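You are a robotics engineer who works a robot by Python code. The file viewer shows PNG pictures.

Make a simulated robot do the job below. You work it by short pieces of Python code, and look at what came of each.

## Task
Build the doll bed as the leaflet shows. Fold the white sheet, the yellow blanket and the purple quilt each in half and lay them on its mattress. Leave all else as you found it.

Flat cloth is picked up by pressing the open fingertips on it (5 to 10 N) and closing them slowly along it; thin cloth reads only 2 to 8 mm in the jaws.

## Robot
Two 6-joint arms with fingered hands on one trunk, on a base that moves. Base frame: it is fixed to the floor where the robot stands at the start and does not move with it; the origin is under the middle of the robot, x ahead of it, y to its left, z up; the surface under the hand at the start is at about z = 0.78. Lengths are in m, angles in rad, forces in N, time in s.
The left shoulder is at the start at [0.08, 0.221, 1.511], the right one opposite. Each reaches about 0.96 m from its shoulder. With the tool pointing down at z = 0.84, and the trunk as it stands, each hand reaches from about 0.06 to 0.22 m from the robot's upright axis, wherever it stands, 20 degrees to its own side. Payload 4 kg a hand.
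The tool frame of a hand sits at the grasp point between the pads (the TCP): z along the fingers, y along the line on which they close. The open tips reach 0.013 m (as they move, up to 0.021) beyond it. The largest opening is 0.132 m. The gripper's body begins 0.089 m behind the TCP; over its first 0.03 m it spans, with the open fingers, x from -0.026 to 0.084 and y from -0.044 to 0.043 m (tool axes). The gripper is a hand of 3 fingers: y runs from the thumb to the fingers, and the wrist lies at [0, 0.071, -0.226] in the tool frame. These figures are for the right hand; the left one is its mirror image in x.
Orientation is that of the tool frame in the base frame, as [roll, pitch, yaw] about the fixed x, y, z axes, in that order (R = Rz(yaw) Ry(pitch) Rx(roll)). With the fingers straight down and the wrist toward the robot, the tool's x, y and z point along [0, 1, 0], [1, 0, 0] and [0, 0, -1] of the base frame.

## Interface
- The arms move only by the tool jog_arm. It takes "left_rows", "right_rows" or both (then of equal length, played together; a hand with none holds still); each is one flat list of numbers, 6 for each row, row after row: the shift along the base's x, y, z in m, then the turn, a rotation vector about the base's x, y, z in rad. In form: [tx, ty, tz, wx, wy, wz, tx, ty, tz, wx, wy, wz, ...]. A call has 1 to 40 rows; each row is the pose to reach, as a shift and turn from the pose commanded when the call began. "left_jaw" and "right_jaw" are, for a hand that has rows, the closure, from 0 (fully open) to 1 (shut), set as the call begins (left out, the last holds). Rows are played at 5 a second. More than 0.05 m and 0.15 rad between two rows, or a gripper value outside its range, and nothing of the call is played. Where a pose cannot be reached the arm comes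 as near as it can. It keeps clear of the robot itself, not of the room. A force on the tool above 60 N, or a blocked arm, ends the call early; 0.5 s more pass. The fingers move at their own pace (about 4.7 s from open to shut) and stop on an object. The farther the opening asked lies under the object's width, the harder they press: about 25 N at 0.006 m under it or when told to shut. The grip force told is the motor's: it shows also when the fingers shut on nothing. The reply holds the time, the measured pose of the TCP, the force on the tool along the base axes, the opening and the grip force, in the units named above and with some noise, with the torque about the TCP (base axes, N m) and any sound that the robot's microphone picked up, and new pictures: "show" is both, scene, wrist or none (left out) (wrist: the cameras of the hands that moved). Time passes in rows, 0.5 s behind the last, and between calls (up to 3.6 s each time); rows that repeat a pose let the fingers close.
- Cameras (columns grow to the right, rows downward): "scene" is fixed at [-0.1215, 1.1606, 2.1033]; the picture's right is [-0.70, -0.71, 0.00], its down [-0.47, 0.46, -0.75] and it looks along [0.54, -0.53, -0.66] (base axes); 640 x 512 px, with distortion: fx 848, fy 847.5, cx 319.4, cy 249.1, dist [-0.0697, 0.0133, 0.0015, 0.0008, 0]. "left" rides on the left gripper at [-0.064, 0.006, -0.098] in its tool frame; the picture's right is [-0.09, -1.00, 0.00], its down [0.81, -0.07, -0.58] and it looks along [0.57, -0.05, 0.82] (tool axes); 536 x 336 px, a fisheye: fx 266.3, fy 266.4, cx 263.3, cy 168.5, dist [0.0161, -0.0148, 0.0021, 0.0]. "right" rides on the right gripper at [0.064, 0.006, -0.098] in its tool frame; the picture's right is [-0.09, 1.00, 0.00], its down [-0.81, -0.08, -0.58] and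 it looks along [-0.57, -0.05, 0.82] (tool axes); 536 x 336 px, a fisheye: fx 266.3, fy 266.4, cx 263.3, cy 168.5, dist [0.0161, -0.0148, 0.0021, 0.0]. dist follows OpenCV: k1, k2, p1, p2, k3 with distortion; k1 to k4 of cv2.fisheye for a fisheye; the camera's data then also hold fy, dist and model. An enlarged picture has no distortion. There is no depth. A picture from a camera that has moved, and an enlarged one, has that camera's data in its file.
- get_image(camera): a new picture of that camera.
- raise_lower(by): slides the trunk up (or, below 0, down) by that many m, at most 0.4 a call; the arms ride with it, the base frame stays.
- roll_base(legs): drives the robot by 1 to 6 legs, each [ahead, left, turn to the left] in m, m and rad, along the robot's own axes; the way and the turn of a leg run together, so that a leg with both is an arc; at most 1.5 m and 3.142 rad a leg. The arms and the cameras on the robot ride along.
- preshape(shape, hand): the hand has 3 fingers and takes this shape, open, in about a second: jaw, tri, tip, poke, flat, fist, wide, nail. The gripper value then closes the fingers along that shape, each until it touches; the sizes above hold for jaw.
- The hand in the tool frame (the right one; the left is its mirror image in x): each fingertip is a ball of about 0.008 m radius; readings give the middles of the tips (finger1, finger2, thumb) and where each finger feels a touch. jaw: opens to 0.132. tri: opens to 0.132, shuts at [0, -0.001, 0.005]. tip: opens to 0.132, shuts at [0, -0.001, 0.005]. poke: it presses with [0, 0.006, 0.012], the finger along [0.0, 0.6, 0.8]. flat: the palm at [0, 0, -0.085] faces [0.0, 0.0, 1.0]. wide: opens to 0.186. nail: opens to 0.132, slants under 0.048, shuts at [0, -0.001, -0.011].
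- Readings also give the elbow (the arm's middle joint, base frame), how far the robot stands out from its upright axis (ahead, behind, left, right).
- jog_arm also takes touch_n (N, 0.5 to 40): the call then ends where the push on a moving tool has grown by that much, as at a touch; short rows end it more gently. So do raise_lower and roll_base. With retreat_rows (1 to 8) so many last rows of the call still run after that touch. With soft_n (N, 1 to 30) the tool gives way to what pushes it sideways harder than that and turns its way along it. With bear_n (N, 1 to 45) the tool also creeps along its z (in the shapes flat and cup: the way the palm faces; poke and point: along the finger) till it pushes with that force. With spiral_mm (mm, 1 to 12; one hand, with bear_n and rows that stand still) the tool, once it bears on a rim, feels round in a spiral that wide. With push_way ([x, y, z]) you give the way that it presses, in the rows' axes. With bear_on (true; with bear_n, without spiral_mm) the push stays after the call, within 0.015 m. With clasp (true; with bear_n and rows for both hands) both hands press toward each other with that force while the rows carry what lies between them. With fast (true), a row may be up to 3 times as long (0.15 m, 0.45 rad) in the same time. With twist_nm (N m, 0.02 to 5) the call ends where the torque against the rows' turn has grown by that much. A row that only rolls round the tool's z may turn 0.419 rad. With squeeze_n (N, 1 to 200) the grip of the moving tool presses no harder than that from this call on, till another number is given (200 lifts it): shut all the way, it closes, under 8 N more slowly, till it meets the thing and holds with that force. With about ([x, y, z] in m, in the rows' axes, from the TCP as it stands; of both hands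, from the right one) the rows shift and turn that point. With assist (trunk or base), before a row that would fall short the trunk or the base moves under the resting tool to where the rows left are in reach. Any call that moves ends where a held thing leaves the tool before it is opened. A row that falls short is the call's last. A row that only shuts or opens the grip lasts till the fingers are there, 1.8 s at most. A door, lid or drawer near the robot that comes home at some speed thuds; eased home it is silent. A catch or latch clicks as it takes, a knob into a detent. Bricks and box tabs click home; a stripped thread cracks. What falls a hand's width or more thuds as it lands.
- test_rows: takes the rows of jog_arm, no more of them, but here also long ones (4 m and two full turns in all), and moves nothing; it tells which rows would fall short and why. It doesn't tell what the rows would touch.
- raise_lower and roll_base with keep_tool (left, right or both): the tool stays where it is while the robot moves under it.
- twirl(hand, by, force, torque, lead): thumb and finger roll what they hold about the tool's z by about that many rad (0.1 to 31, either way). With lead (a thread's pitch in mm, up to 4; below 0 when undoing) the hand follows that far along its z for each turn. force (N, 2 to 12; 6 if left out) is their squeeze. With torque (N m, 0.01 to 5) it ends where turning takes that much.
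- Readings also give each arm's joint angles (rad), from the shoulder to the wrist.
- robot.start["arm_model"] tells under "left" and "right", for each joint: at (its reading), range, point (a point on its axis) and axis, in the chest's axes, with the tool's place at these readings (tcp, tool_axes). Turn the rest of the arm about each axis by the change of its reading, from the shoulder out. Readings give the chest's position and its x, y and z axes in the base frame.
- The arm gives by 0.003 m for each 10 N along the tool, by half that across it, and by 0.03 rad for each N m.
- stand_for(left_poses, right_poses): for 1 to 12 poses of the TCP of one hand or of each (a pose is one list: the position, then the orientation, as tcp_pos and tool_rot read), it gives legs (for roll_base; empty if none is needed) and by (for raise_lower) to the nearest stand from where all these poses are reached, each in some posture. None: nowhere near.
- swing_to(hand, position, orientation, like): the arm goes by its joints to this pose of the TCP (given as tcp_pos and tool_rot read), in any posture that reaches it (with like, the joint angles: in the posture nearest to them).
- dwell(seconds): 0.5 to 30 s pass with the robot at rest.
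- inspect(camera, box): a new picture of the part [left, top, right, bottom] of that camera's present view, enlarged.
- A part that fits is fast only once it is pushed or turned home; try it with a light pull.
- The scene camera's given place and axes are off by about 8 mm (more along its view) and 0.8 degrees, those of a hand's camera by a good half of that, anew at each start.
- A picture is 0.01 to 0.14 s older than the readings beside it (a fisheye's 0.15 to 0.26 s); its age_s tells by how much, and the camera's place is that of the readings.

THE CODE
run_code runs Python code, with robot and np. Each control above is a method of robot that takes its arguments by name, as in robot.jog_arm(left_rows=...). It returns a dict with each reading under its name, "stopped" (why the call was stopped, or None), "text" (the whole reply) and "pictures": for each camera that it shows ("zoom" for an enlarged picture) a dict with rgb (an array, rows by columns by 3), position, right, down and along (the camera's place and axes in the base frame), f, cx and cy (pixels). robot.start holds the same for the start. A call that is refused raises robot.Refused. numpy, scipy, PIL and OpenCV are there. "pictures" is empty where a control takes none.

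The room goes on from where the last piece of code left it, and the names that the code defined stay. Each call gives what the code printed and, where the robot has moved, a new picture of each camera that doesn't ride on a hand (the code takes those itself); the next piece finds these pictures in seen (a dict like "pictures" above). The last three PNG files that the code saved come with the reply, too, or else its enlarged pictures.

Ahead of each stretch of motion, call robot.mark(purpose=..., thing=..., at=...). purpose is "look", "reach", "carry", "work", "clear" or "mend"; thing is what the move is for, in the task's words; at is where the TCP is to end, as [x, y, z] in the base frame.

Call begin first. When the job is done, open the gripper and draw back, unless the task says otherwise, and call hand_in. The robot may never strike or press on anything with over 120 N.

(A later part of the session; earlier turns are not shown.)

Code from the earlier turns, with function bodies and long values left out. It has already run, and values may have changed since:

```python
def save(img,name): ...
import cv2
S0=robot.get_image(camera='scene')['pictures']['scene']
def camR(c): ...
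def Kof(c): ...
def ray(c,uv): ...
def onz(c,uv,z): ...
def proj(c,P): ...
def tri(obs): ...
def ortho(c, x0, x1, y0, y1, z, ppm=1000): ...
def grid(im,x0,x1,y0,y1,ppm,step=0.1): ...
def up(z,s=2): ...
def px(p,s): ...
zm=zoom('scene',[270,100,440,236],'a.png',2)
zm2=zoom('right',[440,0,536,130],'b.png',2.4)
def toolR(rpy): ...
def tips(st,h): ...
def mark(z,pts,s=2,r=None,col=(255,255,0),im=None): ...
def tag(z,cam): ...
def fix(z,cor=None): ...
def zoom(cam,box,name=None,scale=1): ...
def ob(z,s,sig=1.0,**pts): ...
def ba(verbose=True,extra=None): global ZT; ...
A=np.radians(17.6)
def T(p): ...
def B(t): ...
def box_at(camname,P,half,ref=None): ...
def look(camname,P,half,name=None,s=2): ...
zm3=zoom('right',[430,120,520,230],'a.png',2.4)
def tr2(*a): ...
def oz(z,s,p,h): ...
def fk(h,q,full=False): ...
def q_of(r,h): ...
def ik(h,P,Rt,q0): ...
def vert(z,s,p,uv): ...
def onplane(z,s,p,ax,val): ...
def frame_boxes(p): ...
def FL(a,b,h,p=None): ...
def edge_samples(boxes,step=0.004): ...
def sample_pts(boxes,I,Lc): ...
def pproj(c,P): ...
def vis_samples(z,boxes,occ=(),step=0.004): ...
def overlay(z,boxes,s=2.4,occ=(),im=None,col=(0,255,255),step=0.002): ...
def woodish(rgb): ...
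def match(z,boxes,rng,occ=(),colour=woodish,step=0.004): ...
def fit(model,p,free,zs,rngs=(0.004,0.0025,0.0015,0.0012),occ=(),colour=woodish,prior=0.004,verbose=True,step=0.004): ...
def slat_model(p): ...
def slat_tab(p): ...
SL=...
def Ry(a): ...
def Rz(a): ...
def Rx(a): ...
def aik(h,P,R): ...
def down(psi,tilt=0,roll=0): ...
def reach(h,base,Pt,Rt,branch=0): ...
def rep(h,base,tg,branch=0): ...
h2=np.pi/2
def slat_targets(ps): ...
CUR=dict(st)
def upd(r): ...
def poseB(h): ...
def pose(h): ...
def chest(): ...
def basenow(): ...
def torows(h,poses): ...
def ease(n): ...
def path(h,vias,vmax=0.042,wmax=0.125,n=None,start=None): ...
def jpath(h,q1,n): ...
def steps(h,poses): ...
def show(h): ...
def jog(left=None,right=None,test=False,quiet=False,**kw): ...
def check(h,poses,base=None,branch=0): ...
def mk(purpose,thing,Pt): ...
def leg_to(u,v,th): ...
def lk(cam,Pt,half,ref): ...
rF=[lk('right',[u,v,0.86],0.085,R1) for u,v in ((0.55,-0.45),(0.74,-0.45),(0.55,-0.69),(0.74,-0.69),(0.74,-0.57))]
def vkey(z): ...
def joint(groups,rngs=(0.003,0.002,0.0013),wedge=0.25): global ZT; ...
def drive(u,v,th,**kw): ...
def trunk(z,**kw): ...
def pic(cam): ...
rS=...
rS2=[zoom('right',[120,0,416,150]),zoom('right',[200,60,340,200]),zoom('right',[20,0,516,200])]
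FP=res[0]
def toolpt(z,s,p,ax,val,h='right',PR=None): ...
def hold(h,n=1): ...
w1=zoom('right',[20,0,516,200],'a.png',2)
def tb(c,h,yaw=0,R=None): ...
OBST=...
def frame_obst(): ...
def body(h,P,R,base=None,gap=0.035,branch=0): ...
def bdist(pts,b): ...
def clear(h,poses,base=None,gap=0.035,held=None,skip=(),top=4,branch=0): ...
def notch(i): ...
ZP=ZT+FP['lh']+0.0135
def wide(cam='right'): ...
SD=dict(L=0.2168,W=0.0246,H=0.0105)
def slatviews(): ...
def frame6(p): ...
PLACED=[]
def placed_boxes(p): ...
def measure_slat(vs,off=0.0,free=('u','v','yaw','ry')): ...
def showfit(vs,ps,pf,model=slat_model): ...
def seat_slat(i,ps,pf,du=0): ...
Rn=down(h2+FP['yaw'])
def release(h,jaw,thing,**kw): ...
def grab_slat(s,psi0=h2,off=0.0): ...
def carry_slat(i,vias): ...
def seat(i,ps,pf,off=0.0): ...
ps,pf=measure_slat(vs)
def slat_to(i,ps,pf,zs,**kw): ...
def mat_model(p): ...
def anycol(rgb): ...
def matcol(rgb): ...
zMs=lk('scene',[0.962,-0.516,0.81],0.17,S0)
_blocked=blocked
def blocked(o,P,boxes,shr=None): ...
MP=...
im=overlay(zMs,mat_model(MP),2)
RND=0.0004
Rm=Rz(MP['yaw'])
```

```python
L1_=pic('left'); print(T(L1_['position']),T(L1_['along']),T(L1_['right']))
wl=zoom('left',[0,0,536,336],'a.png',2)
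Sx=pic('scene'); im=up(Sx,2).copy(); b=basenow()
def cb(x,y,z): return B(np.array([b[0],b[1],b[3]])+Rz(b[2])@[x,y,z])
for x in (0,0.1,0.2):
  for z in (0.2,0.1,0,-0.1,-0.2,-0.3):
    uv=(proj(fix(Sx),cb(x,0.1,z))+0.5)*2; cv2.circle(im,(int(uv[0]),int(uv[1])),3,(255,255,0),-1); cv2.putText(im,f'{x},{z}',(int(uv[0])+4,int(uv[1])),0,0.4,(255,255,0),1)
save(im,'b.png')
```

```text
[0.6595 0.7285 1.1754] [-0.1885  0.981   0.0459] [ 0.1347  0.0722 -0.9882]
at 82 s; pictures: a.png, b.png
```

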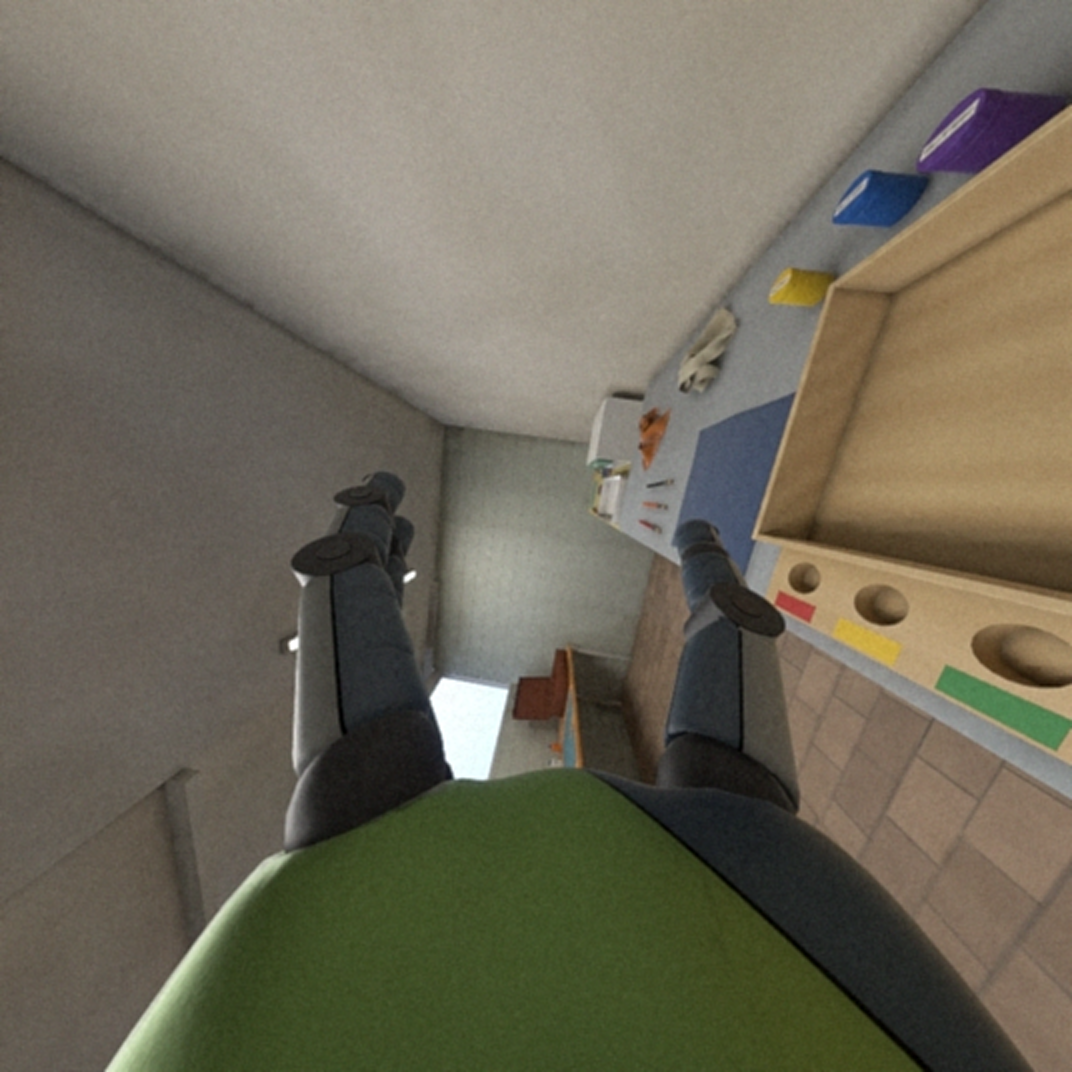

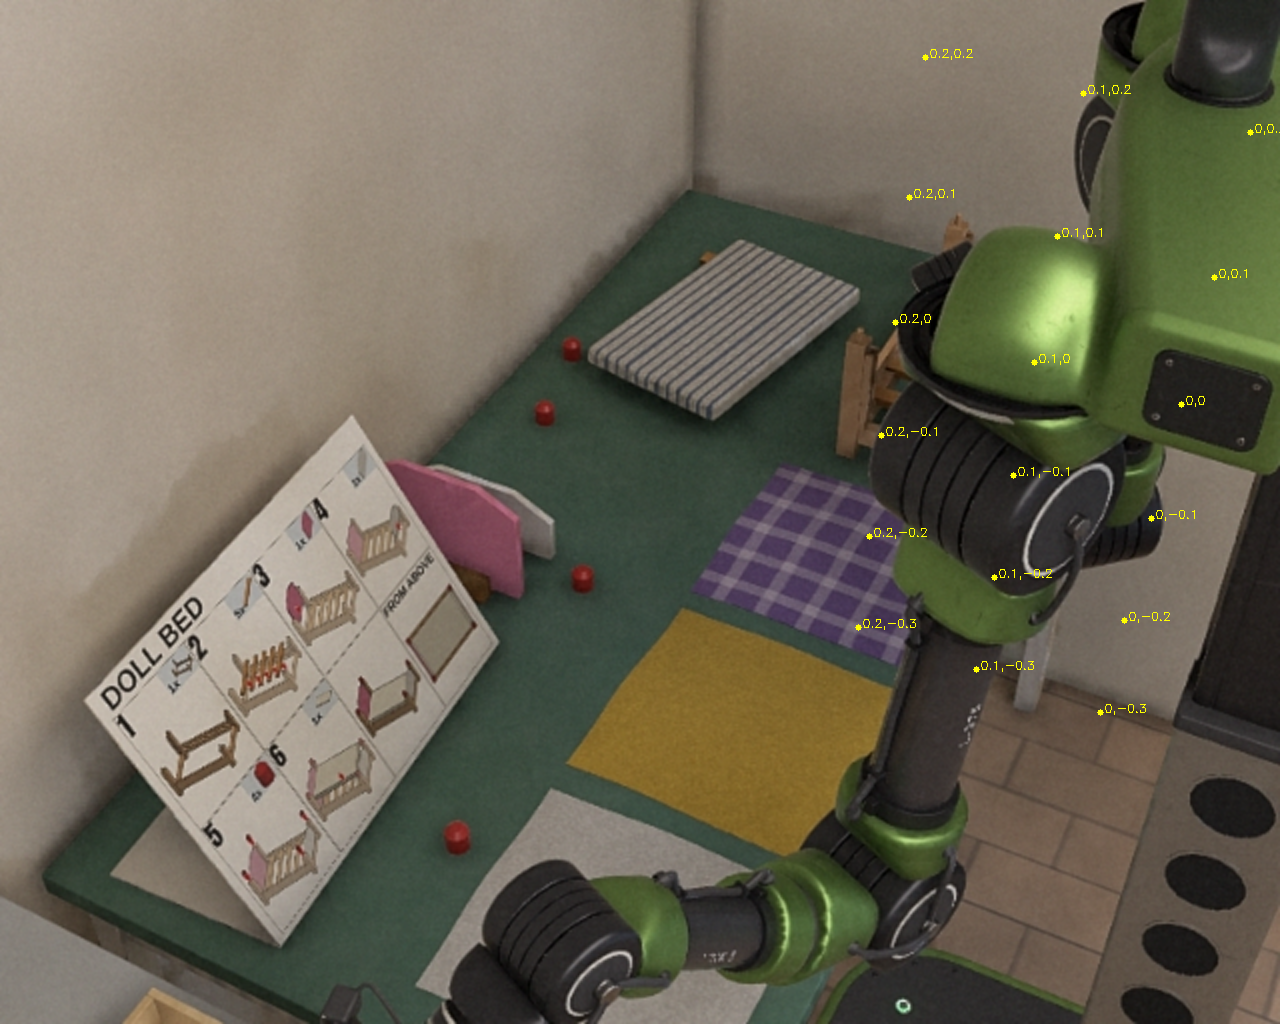

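```python
sE=SL['E']; RE=down(h2+sE['yaw']); n4=notch(4)
for b in [(0.37,-0.24,0,1.32),(0.37,-0.24,0,1.41)]:
    print(b)
    tg={'end':([1.069,-0.687,0.794],RE),'drag':([1.055,-0.763,0.794],RE),'mid':([0.96,-0.763,0.794],RE),'over':([0.83,-0.70,0.91],RE),'n4':([n4[0],n4[1],ZP],Rn),'n4up':([n4[0],n4[1],0.91],Rn)}
    rep('right',b,tg)
    for k,p in tg.items(): print(k,end=''); clear('right',[p],b,top=3,gap=0.032)
```

```text
(0.37, -0.24, 0, 1.32)
end      m=0.27 q=[ 0.25  0.82  0.63 -0.7  -1.32 -1.69] elbow=[ 0.74 -0.53  1.09] wrist=[ 1.07 -0.62  1.02]
drag     m=0.14 q=[ 0.37  0.9   0.5  -0.7  -1.2  -1.74] elbow=[ 0.75 -0.57  1.12] wrist=[ 1.05 -0.69  1.02]
mid      m=0.60 q=[ 0.43  0.5   1.2  -0.64 -1.4  -1.99] elbow=[ 0.65 -0.55  1.01] wrist=[ 0.96 -0.69  1.02]
over     m=0.19 q=[ 0.42  0.21  1.99 -0.65 -1.81 -2.28] elbow=[ 0.56 -0.51  0.96] wrist=[ 0.83 -0.63  1.14]
n4       m=0.24 q=[ 0.74 -0.3   2.33 -0.5  -1.51 -2.42] elbow=[ 0.39 -0.41  0.95] wrist=[ 0.63 -0.63  1.07]
n4up     m=0.10 q=[ 0.74 -0.2   2.47 -0.5  -1.72 -2.53] elbow=[ 0.42 -0.44  0.95] wrist=[ 0.63 -0.63  1.14]
end  clear: [('mattress', 'finger', 0.004, 0), ('mattress', 'cam', 0.047, 0), ('mattress', 'palm', 0.053, 0)]
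drag  clear: [('mattress', 'finger', 0.009, 0), ('sidewall', 'finger', 0.05, 0), ('sidewall', 'palm', 0.069, 0)]
mid  clear: [('mattress', 'finger', 0.015, 0), ('sidewall', 'finger', 0.05, 0), ('sidewall', 'palm', 0.069, 0)]
over  clear: [('postNL', 'elbow', 0.039, 0), ('railN', 'elbow', 0.045, 0), ('postNL', 'upper', 0.049, 0)]
n4  clear: [('postNR', 'cam', 0.033, 0), ('postNL', 'fore', 0.035, 0), ('postNL', 'elbow', 0.047, 0)]
n4up  clear: [('postNL', 'elbow', 0.025, 0), ('postNL', 'fore', 0.036, 0), ('postNL', 'upper', 0.038, 0)]
(0.37, -0.24, 0, 1.41)
end      out
drag     out
mid      m=0.51 q=[ 0.43  0.54  0.87 -0.69 -1.17 -1.81] elbow=[ 0.66 -0.56  1.11] wrist=[ 0.96 -0.69  1.02]
over     m=0.40 q=[ 0.42  0.12  1.83 -0.63 -1.61 -2.13] elbow=[ 0.53 -0.5   1.04] wrist=[ 0.83 -0.63  1.14]
n4       m=0.46 q=[ 0.74 -0.36  2.1  -0.52 -1.27 -2.28] elbow=[ 0.38 -0.4   1.05] wrist=[ 0.63 -0.63  1.07]
n4up     m=0.29 q=[ 0.74 -0.32  2.28 -0.5  -1.45 -2.38] elbow=[ 0.39 -0.41  1.04] wrist=[ 0.63 -0.63  1.14]
endout of reach 0
  clear: []
dragout of reach 0
  clear: []
mid  clear: [('mattress', 'finger', 0.015, 0), ('sidewall', 'finger', 0.05, 0), ('sidewall', 'palm', 0.069, 0)]
over  clear: [('postNL', 'elbow', 0.043, 0), ('postNL', 'upper', 0.056, 0), ('postFR', 'finger', 0.063, 0)]
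n4  clear: [('postNR', 'cam', 0.033, 0), ('postNL', 'fore', 0.065, 0), ('postNR', 'palm', 0.067, 0)]
n4up  clear: [('postNL', 'elbow', 0.069, 0), ('postNL', 'fore', 0.072, 0), ('postNR', 'cam', 0.076, 0)]
at 82 s; pictures: none, as the robot has not moved
```

```python
release('right',0.755,'slat'); PLACED.append(0)
S2=(0.37,-0.24,0); b=basenow()
def rel(Pt,Rt,bfrom,bto):
    """pose at base bfrom that becomes (Pt,Rt) when the base is at bto"""
    d=Rz(bfrom[2]-bto[2]); return np.array([bfrom[0],bfrom[1],0])+d@(np.array(Pt)-[bto[0],bto[1],0]), d@Rt
Pp,Rp=rel([1.066,-0.687,0.90],RE,b,S2); P0,_=pose('right')
pp=path('right',[(P0+[0.003,-0.004,0.045],None),([0.68,-0.48,0.925],Rn),([0.79,-0.48,0.925],Rn),([0.92,-0.43,0.91],Rp),(Pp,Rp)])
check('right',pp); clear('right',pp,top=4,gap=0.032)
mk('reach','slat',[1.069,-0.687,0.794])
r=jog(right=pp)
drive(*S2); show('right')
vE=[wide(),zoom('right',[170,30,400,260])]
save(overlay(vE[0],slat_tab(sE)+mat_model(MP),2),'a.png'); save(overlay(vE[1],slat_tab(sE)+mat_model(MP),2),'b.png')
```

```text
left_mean force: [-1.31, -0.04, -5.83] | right_mean force: [0.13, 0.63, 1.3] | right joints allow a turn about the tool's z of: [1.222, -0.524]
right t=82.6 P [ 0.6342 -0.4437  0.843 ] psi 1.5782 roll/tilt [0.0016 0.019 ] F [0.4 0.5 0.7] M [-0.07  0.05  0.  ] gap 0.0318 grip 0.0
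right rows 14 min margin 0.38 min elbow z 1.03
  clear: [('postFL', 'finger', 0.014, 4), ('postNL', 'cam', 0.024, 0), ('postFL', 'cam', 0.056, 7), ('railF', 'finger', 0.057, 4)]
right joints allow a turn about the tool's z of: [0.349, -1.047]
right t=85.9 P [ 1.0198 -0.3507  0.9   ] psi 1.5782 roll/tilt [-0.0016  0.003 ] F [-0.2 -0.  -0.1] M [ 0.01 -0.03  0.01] gap 0.0322 grip 0.1
stopped None base [ 0.3716 -0.247   0.0021  1.4105] odo [0.4329, -0.1236, 0.307]
right t=89.0 P [ 1.0667 -0.6923  0.9   ] psi 1.5792 roll/tilt [-0.0036  0.003 ] F [0.9 0.6 0.3] M [-0.08  0.15 -0.02] gap 0.0322 grip 0.2
at 89 s; pictures: scene, a.png, b.png
```

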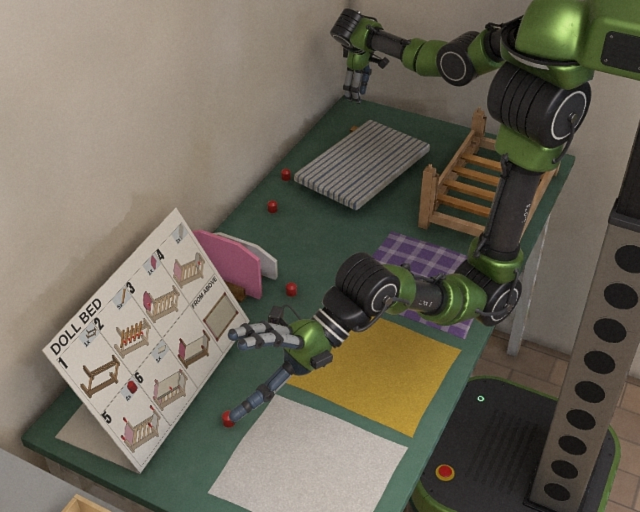

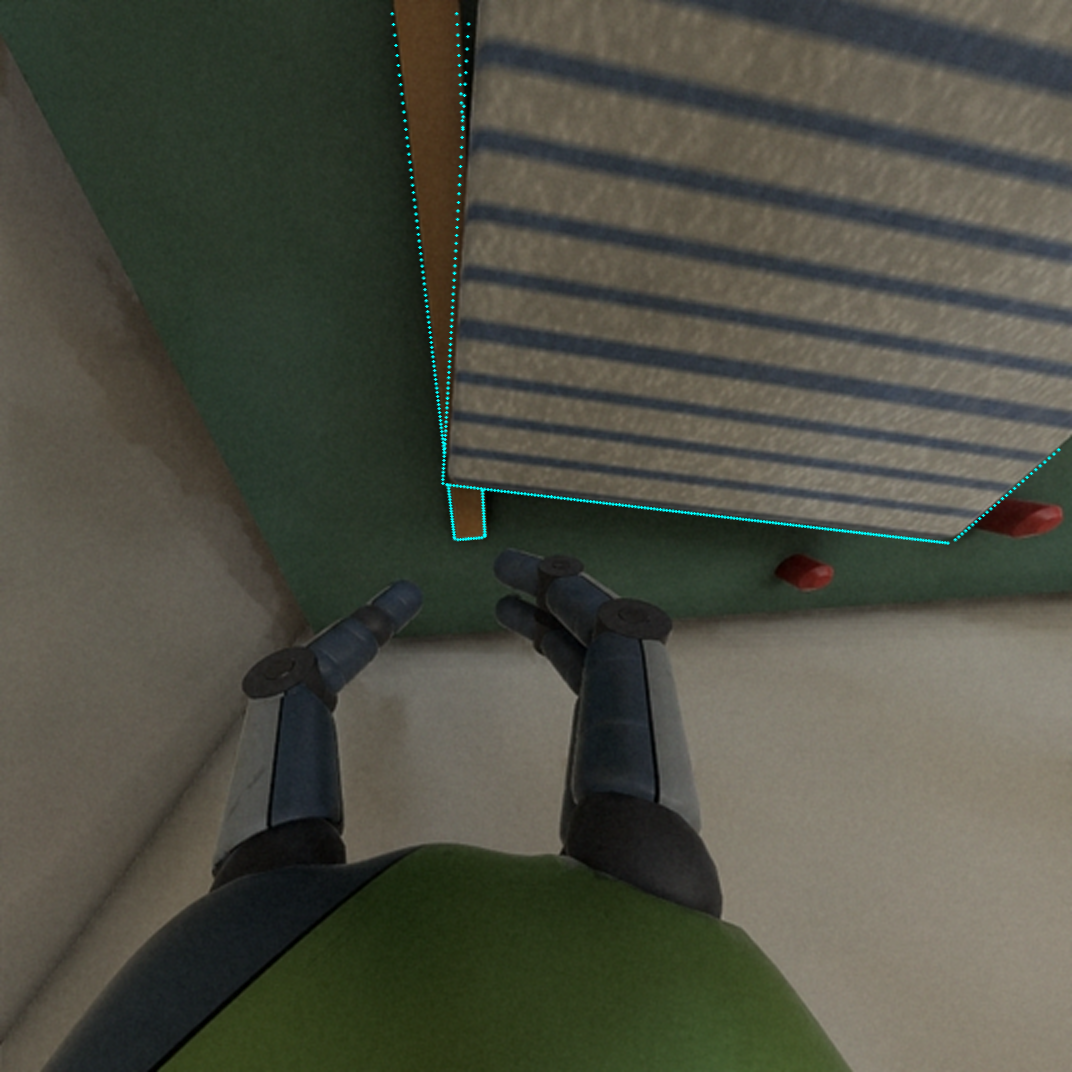

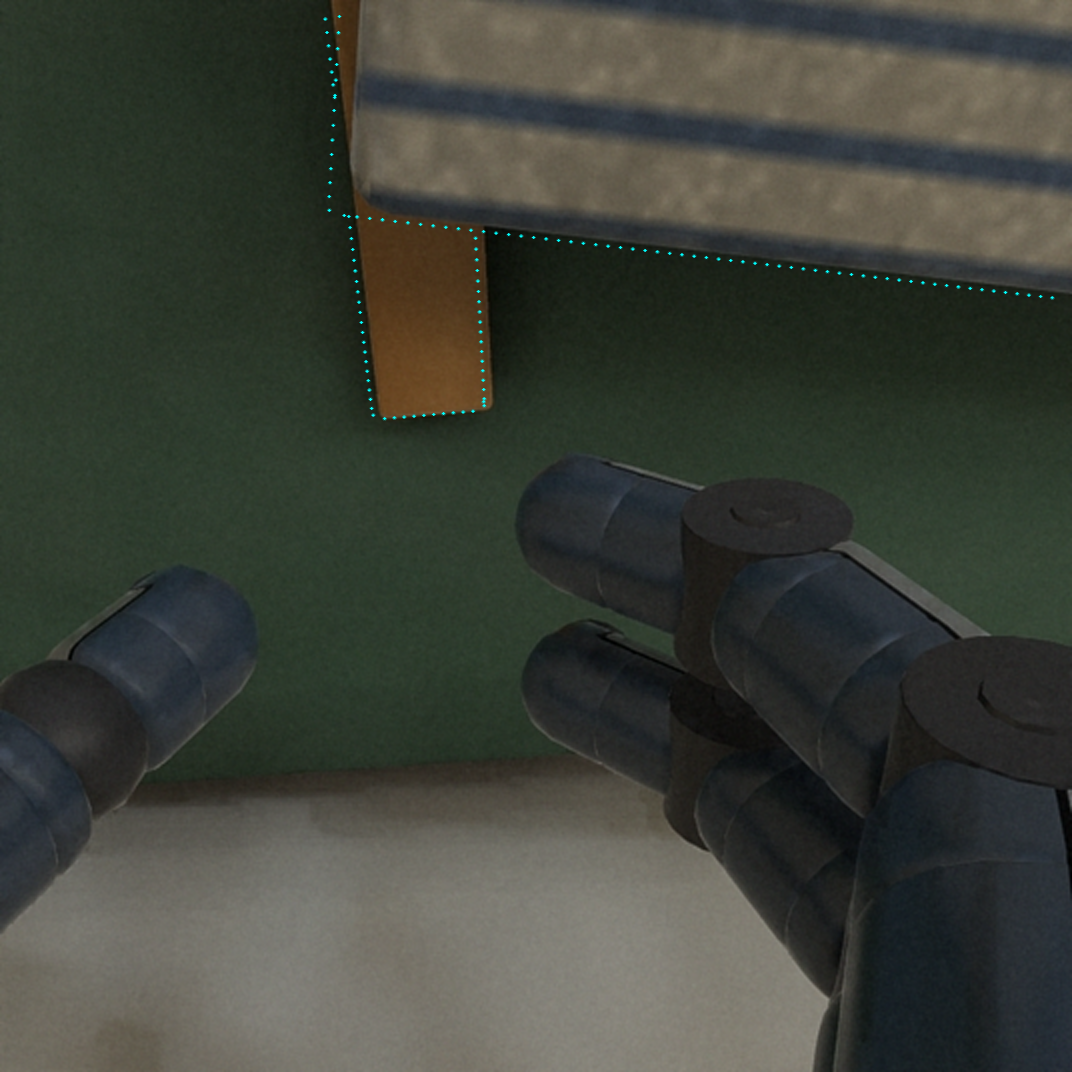

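```python
e1=oz(vE[1],2,(381,418),0.7912);e2=oz(vE[1],2,(492,408),0.7912); print(e1,e2)
print('mat far edge',oz(vE[1],2,(600,241),0.827),oz(vE[1],2,(800,262),0.827))
sE=fit(slat_tab,sE,['u','v','yaw'],vE+[rF[3]],occ=mat_model(MP),step=0.002)
vEc=(e1[1]+e2[1])/2; uEc=(e1[0]+e2[0])/2-0.0145; print(uEc,vEc)
jog(right=path('right',[([uEc,vEc,0.897],RE)],n=2))
r=trunk(1.32,touch_n=4); show('right')
w=zoom('right',[170,60,400,290],'a.png',2)
```

```text
[ 1.0811 -0.6971  0.7912] [ 1.0808 -0.6736  0.7912]
mat far edge [ 1.0404 -0.6568  0.827 ] [ 1.0463 -0.6244  0.827 ]
n [130, 54, 92] med 0.55 {'u': 0.9732, 'v': -0.6869, 'yaw': 0.0133}
1.0664245173152578 -0.6853397443499555
right joints allow a turn about the tool's z of: [0.349, -1.047]
right t=89.8 P [ 1.0668 -0.6859  0.8967] psi 1.5782 roll/tilt [-0.0036  0.003 ] F [-0.1 -0.4  0.3] M [ 0.07 -0.02  0.02] gap 0.0322 grip 0.1
stopped None base [ 0.3714 -0.2476  0.002   1.3213]
right t=96.4 P [ 1.0663 -0.6859  0.8061] psi 1.5792 roll/tilt [-0.0036  0.003 ] F [ 0.8 -0.5  0.6] M [ 0.1   0.14 -0.01] gap 0.0322 grip 0.0
at 96 s; pictures: scene, a.png
```

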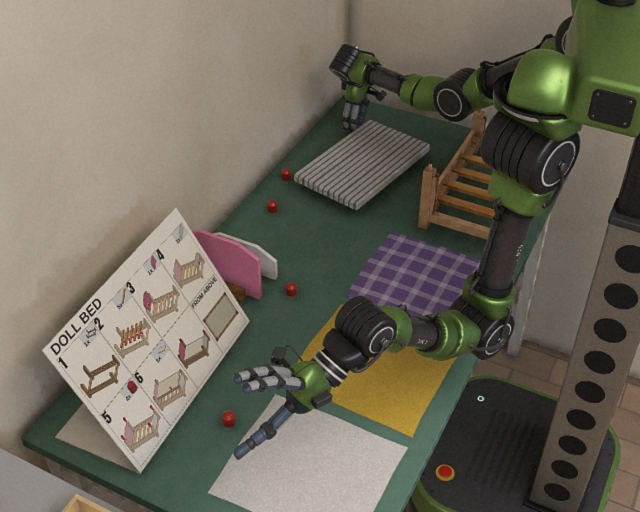

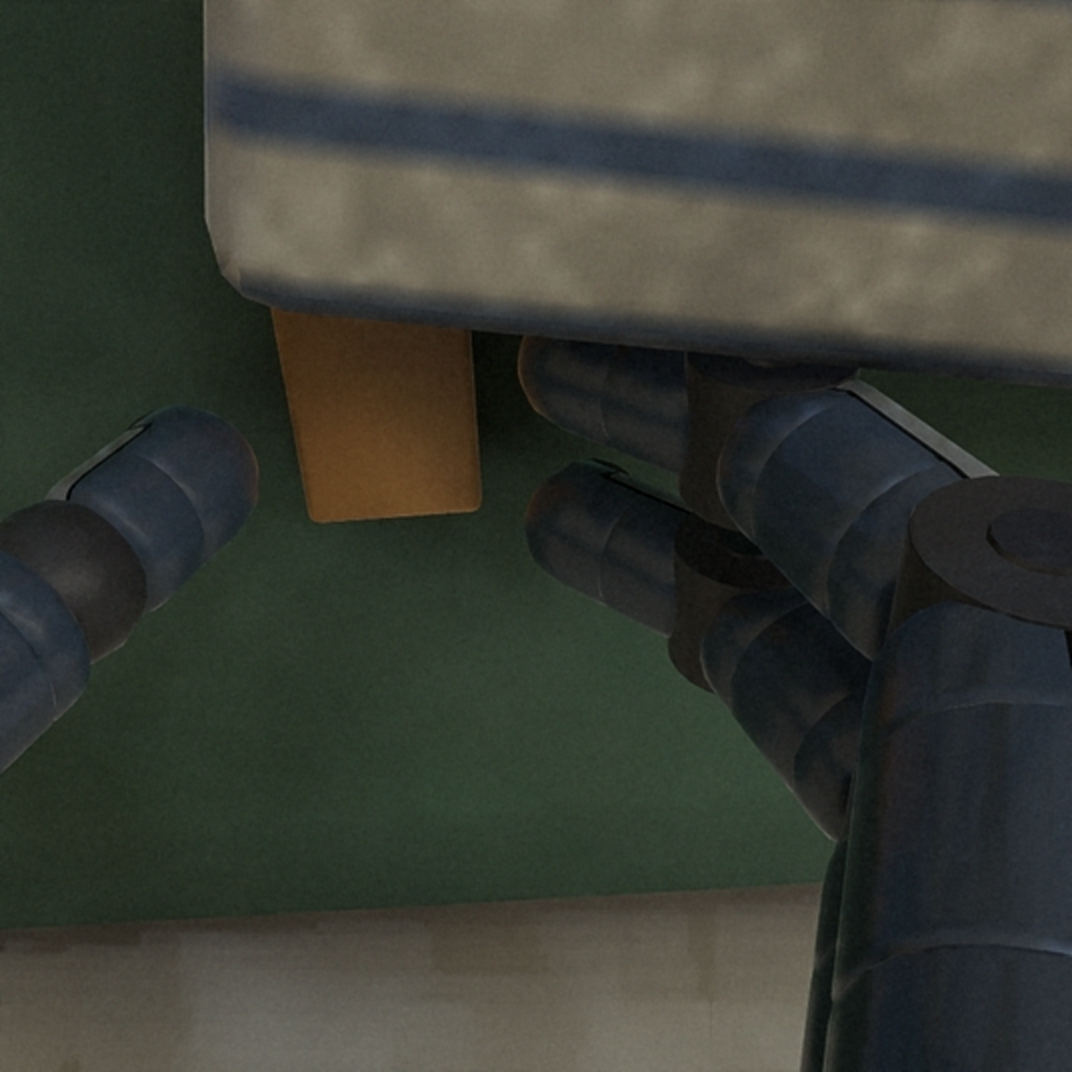

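```python
P0,_=pose('right')
jog(right=[(np.array([uEc,vEc,z]),RE) for z in np.linspace(P0[2],0.7915,5)[1:]],touch_n=3)
r=jog(right=hold('right',1),right_jaw=1.0,squeeze_n=10)
assert 0.018<CUR['right_finger_gap']<0.025
P0,R0_=pose('right')
pp=path('right',[(P0+[0.001,-0.02,0.0015],None),(P0+[0.0,-0.06,0.0015],None),(P0+[-0.012,-0.082,0.0008],None)],vmax=0.014)
check('right',pp); clear('right',pp,gap=0.022)
mk('work','slat',pp[-1][0])
r=jog(right=pp)
w=wide(); w2=zoom('right',[0,0,536,100]); save(up(w,2),'a.png')
```

```text
STOPPED: stopped in row 4 (right hand): the force on the tool changed by as much as was asked; the commanded pose now lies on the row's line, as far along as the tool got
right joints allow a turn about the tool's z of: [0.349, -1.047]
right t=98.0 P [ 1.0663 -0.6849  0.7938] psi 1.5792 roll/tilt [0.0056 0.    ] F [0.7 0.6 1. ] M [-0.07  0.11  0.01] gap 0.0333 grip 0.0
left_mean force: [-0.9, -0.08, -6.06] | right_mean force: [0.53, 0.53, 1.16] | right_touch: [[0.0112, 0.0123, 0.0048], [-0.0131, 0.0125, 0.0055], [0.0, -0.0114, 0.0032]] | right joints allow a turn about the tool's z of: [0.349, -1.047]
right t=99.3 P [ 1.0667 -0.6853  0.7938] psi 1.5792 roll/tilt [0.0056 0.    ] F [0.7 0.6 0.8] M [-0.08  0.11  0.  ] gap 0.022 grip 9.9
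right rows 9 min margin 0.12 min elbow z 1.09
  clear: [('mattress', 'finger', 0.002, 0), ('mattress', 'cam', 0.047, 0), ('sidewall', 'finger', 0.047, 8), ('mattress', 'palm', 0.053, 0)]
right_touch: [[0.011, 0.0123, 0.0053], [-0.0122, 0.0115, 0.0052], [0.0, -0.0122, 0.0043]] | right joints allow a turn about the tool's z of: [0.175, -0.873]
right t=102.4 P [ 1.0539 -0.7674  0.7953] psi 1.5792 roll/tilt [0.0056 0.    ] F [ 0.4  0.5 -0.1] M [-0.06  0.04  0.  ] gap 0.0206 grip 9.8
at 102 s; pictures: scene, a.png
```

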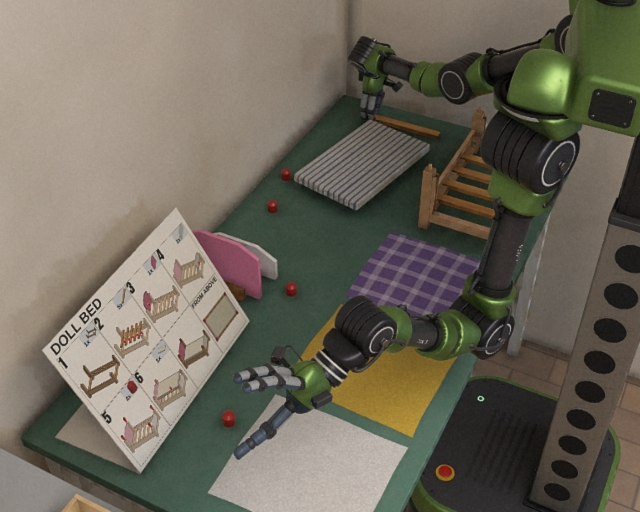

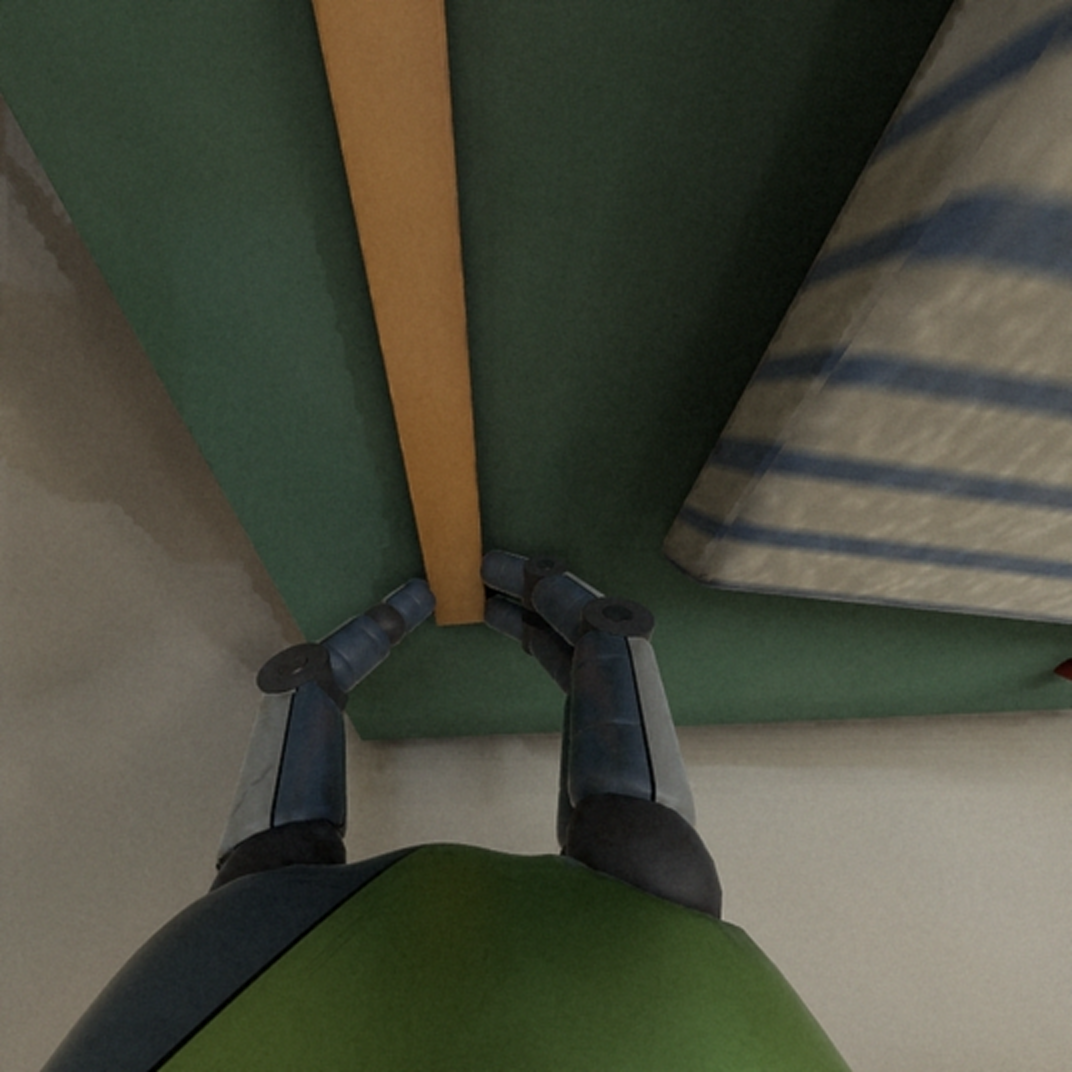

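```python
P0,_=pose('right')
sE2=fit(slat_tab,dict(sE,u=P0[0]-0.094,v=P0[1]-0.0006,yaw=0.008),['u','v','yaw'],[w],step=0.002)
jog(right=hold('right',1),right_jaw=0.745)
Rg=down(h2+sE2['yaw'])
pp=path('right',[(P0+[-0.02,0,0.006],Rg),([sE2['u'],sE2['v'],0.802],Rg)]); clear('right',pp,gap=0.034)
mk('reach','slat',[sE2['u'],sE2['v'],0.794])
jog(right=pp)
w=wide(); s2=fit(slat_tab,sE2,['u','v','yaw'],[w],step=0.002); save(overlay(w,slat_tab(s2),2),'a.png')
r=grab_slat(s2)
```

```text
n [232] med 0.54 {'u': 0.962, 'v': -0.7685, 'yaw': 0.0105}
left_mean force: [-0.92, -0.08, -6.03] | right_mean force: [0.17, 0.51, -0.12] | right joints allow a turn about the tool's z of: [0.175, -0.873]
right t=103.6 P [ 1.0539 -0.7675  0.7954] psi 1.5792 roll/tilt [0.0056 0.    ] F [ 0.6  0.5 -0.2] M [-0.06  0.09  0.  ] gap 0.0318 grip 0.0
  clear: [('mattress', 'finger', 0.012, 0), ('sidewall', 'finger', 0.044, 4), ('sidewall', 'palm', 0.064, 4), ('mattress', 'palm', 0.074, 0)]
right joints allow a turn about the tool's z of: [1.396, -0.873]
right t=105.3 P [ 0.9617 -0.7677  0.8021] psi 1.5792 roll/tilt [-0.0004 -0.007 ] F [-0.   0.3  0. ] M [-0.03 -0.01  0.  ] gap 0.0322 grip 0.1
n [344] med 0.12 {'u': 0.9604, 'v': -0.7685, 'yaw': 0.0142}
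STOPPED: stopped in row 4 (right hand): the force on the tool changed by as much as was asked; the commanded pose now lies on the row's line, as far along as the tool got
right joints allow a turn about the tool's z of: [1.745, -0.873]
right t=106.9 P [ 0.9607 -0.7693  0.7942] psi 1.5792 roll/tilt [-0.0016  0.007 ] F [-0.2  0.5  0.8] M [-0.04 -0.03  0.02] gap 0.0329 grip 0.1
left_mean force: [-0.64, 0.11, -6.02] | right_mean force: [-0.18, 0.39, 0.7] | right_touch: [[0.0113, 0.0114, 0.0051], [-0.0126, 0.0116, 0.0049], [0.0001, -0.012, 0.0048]] | right joints allow a turn about the tool's z of: [1.745, -0.873]
right t=108.2 P [ 0.9611 -0.7686  0.794 ] psi 1.5792 roll/tilt [-0.0036  0.007 ] F [0.4 0.4 0.5] M [-0.05  0.09  0.  ] gap 0.0199 grip 15.1
at 108 s; pictures: scene, a.png
```

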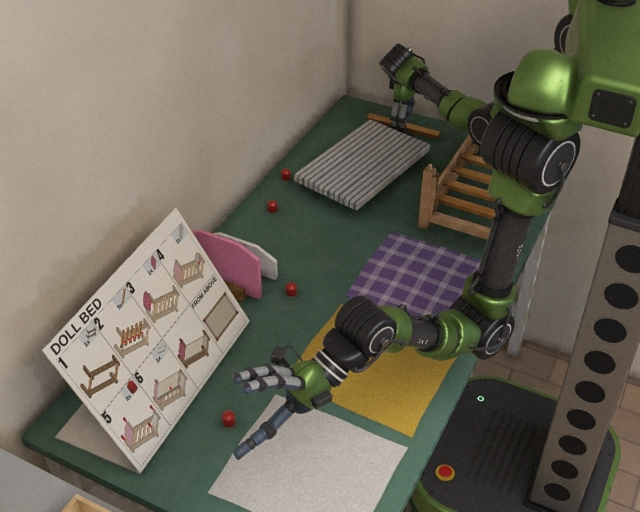

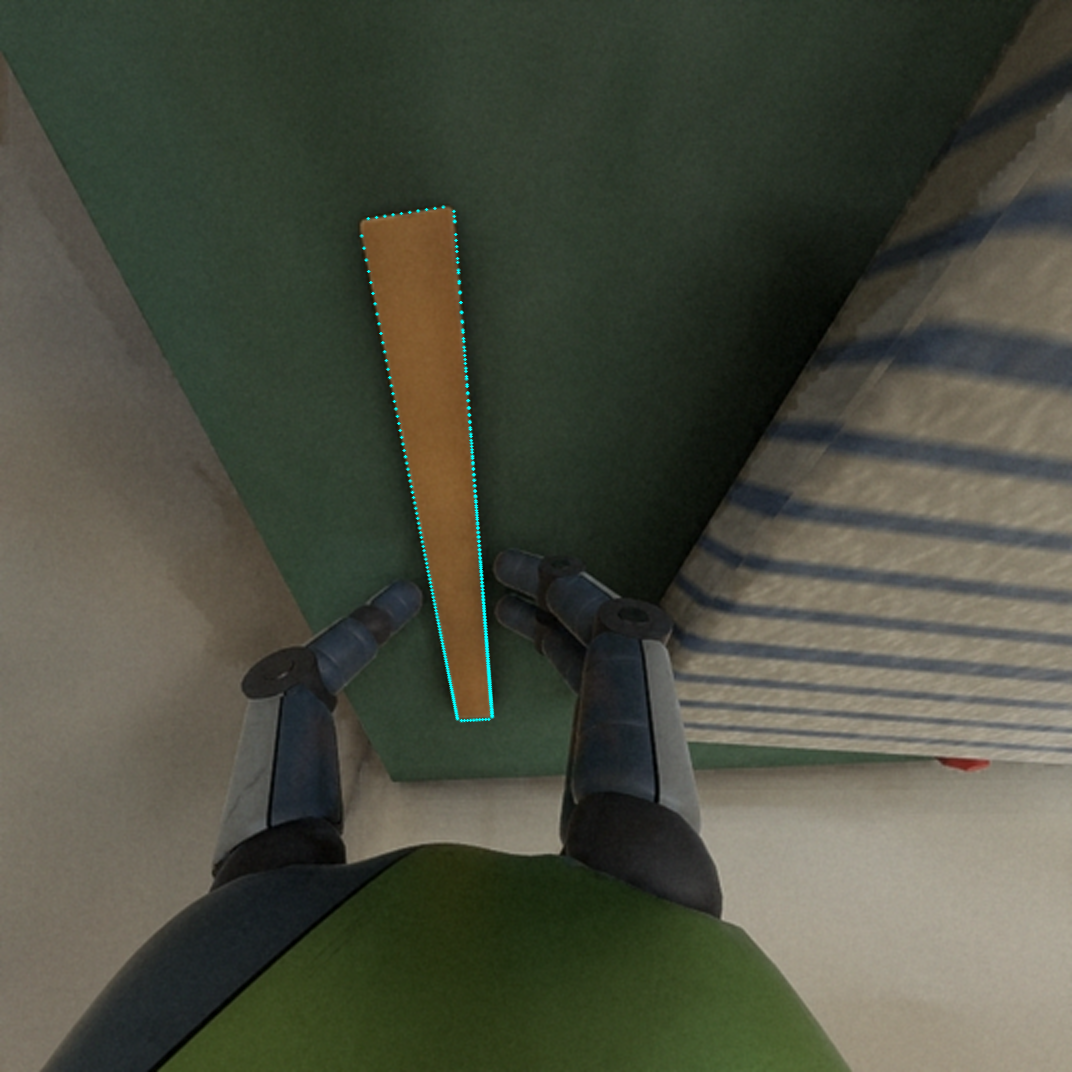

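```python
mk('carry','slat',[n4[0],n4[1],ZP])
trunk(1.41); show('right')
pp=carry_slat(4,[([0.93,-0.725,0.90],Rn),([0.86,-0.675,0.91],Rn),([0.75,-0.668,0.91],Rn),([0.68,-0.685,0.905],Rn)])
r=jog(right=pp)
vs=slatviews(); ps,pf=measure_slat(vs); showfit(vs[:1],ps,pf); print(T(FL(0,-2*FP['npitch'],0,pf)))
```

```text
stopped None base [ 0.3712 -0.248   0.002   1.4099]
right t=110.0 P [ 0.9608 -0.7689  0.8816] psi 1.5792 roll/tilt [-0.0036  0.007 ] F [ 0.1  0.2 -0.7] M [-0.03 -0.    0.  ] gap 0.0199 grip 15.5
right rows 12 min margin 0.33 min elbow z 1.03
  clear: [('railN', 'held', 0.004, 11), ('railF', 'held', 0.004, 11), ('postFR', 'finger', 0.016, 7), ('postFR', 'held', 0.026, 10), ('postNR', 'held', 0.026, 10)]
right_touch: [[0.0107, 0.0121, 0.0054], [-0.0126, 0.0129, 0.0051], [-0.0001, -0.0117, 0.0036]] | right joints allow a turn about the tool's z of: [0.873, -0.175]
right t=113.5 P [ 0.6344 -0.6987  0.8748] psi 1.5792 roll/tilt [ 0.0016 -0.005 ] F [0.5 0.3 0.6] M [-0.02  0.07 -0.01] gap 0.0192 grip 14.6
n [343, 300, 189] med 0.36 {'u': 0.635, 'v': -0.6986, 'yaw': 0.0149, 'ry': -0.0159}
n [792, 483, 199] med 0.47 {'u': 0.6337, 'v': -0.5712, 'z': 0.7811, 'yaw': 0.0078}
[ 0.6347 -0.6993  0.7811]
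at 114 s; pictures: scene, a.png
```

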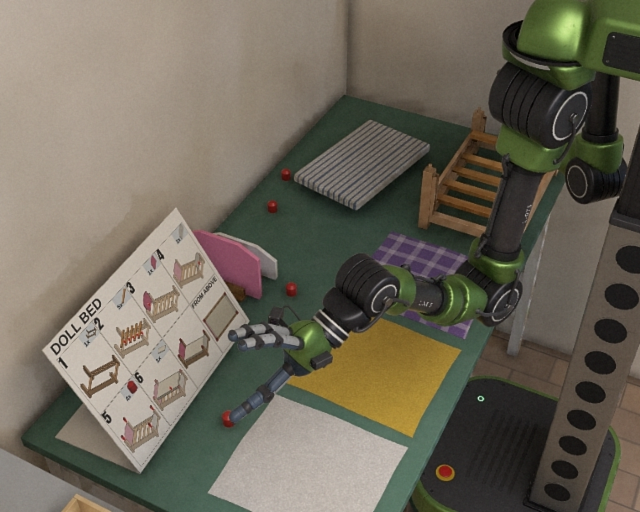

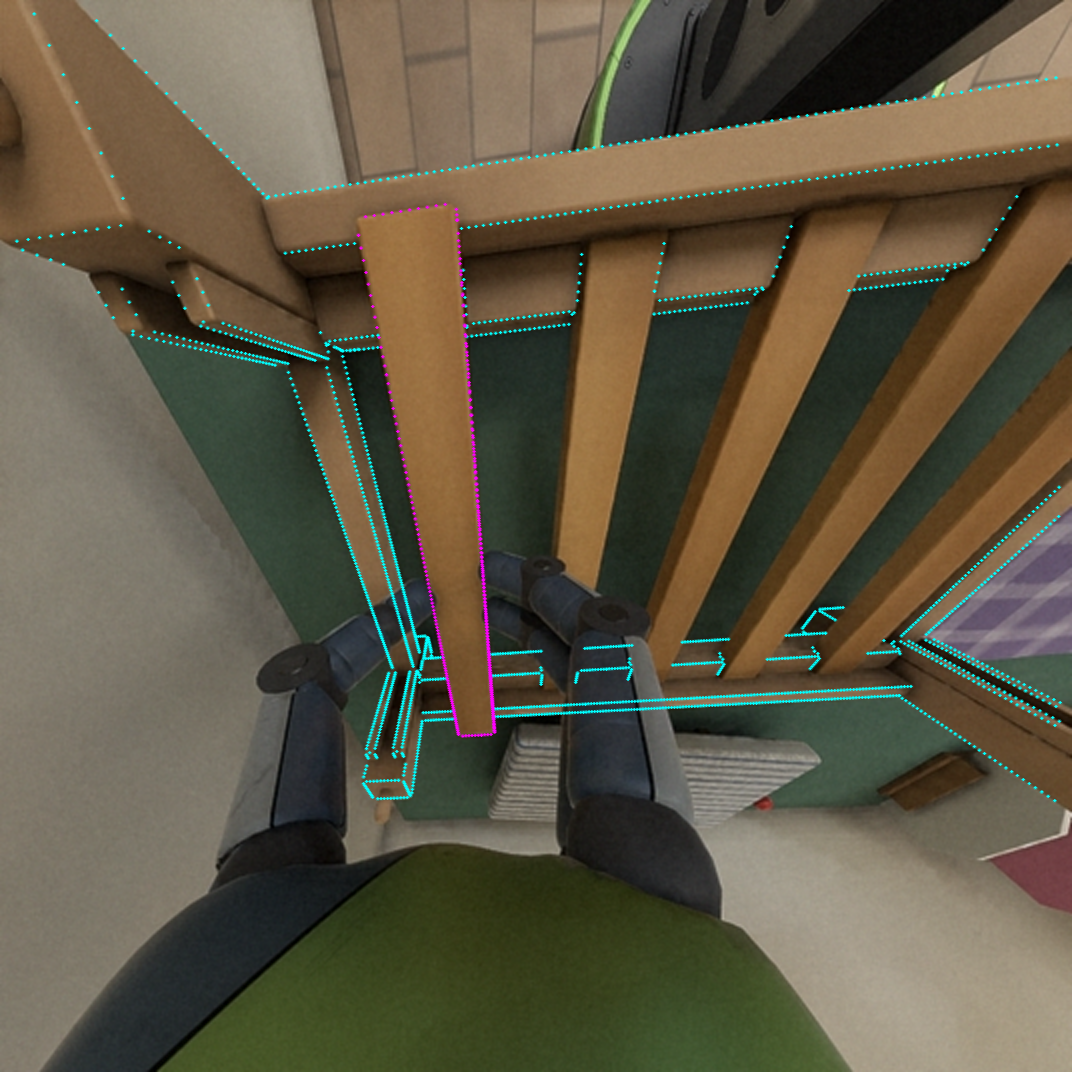

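```python
r=seat(4,ps,pf)
```

```text
corr [-0.0002 -0.0006  0.    ] -0.0071
right_touch: [[0.0108, 0.0124, 0.0054], [-0.0127, 0.0124, 0.0046], [0.0001, -0.0119, 0.0035]] | right joints allow a turn about the tool's z of: [1.047, -0.175]
right t=115.2 P [ 0.6346 -0.6998  0.8521] psi 1.5723 roll/tilt [0.0036 0.014 ] F [0.2 0.5 0.7] M [-0.04  0.02  0.  ] gap 0.0196 grip 15.0
n [344, 303, 189] med 0.35 {'u': 0.6352, 'v': -0.6998, 'yaw': 0.0085, 'ry': 0.0034}
n [739, 347, 200] med 0.42 {'u': 0.6336, 'v': -0.5712, 'z': 0.7802, 'yaw': 0.0078}
corr [-0.0006  0.0006  0.    ] -0.0007
STOPPED: stopped in row 5 (right hand): the force on the tool changed by as much as was asked; the commanded pose now lies on the row's line, as far along as the tool got
right_touch: [[0.0115, 0.0113, 0.0058], [-0.012, 0.0119, 0.0046], [0.0, -0.0129, 0.0047]] | right joints allow a turn about the tool's z of: [1.047, -0.175]
right t=117.0 P [ 0.6338 -0.699   0.8436] psi 1.5723 roll/tilt [0.0036 0.012 ] F [0.3 0.4 2. ] M [0.   0.01 0.01] gap 0.0199 grip 15.4
at 117 s; pictures: scene, a.png
```

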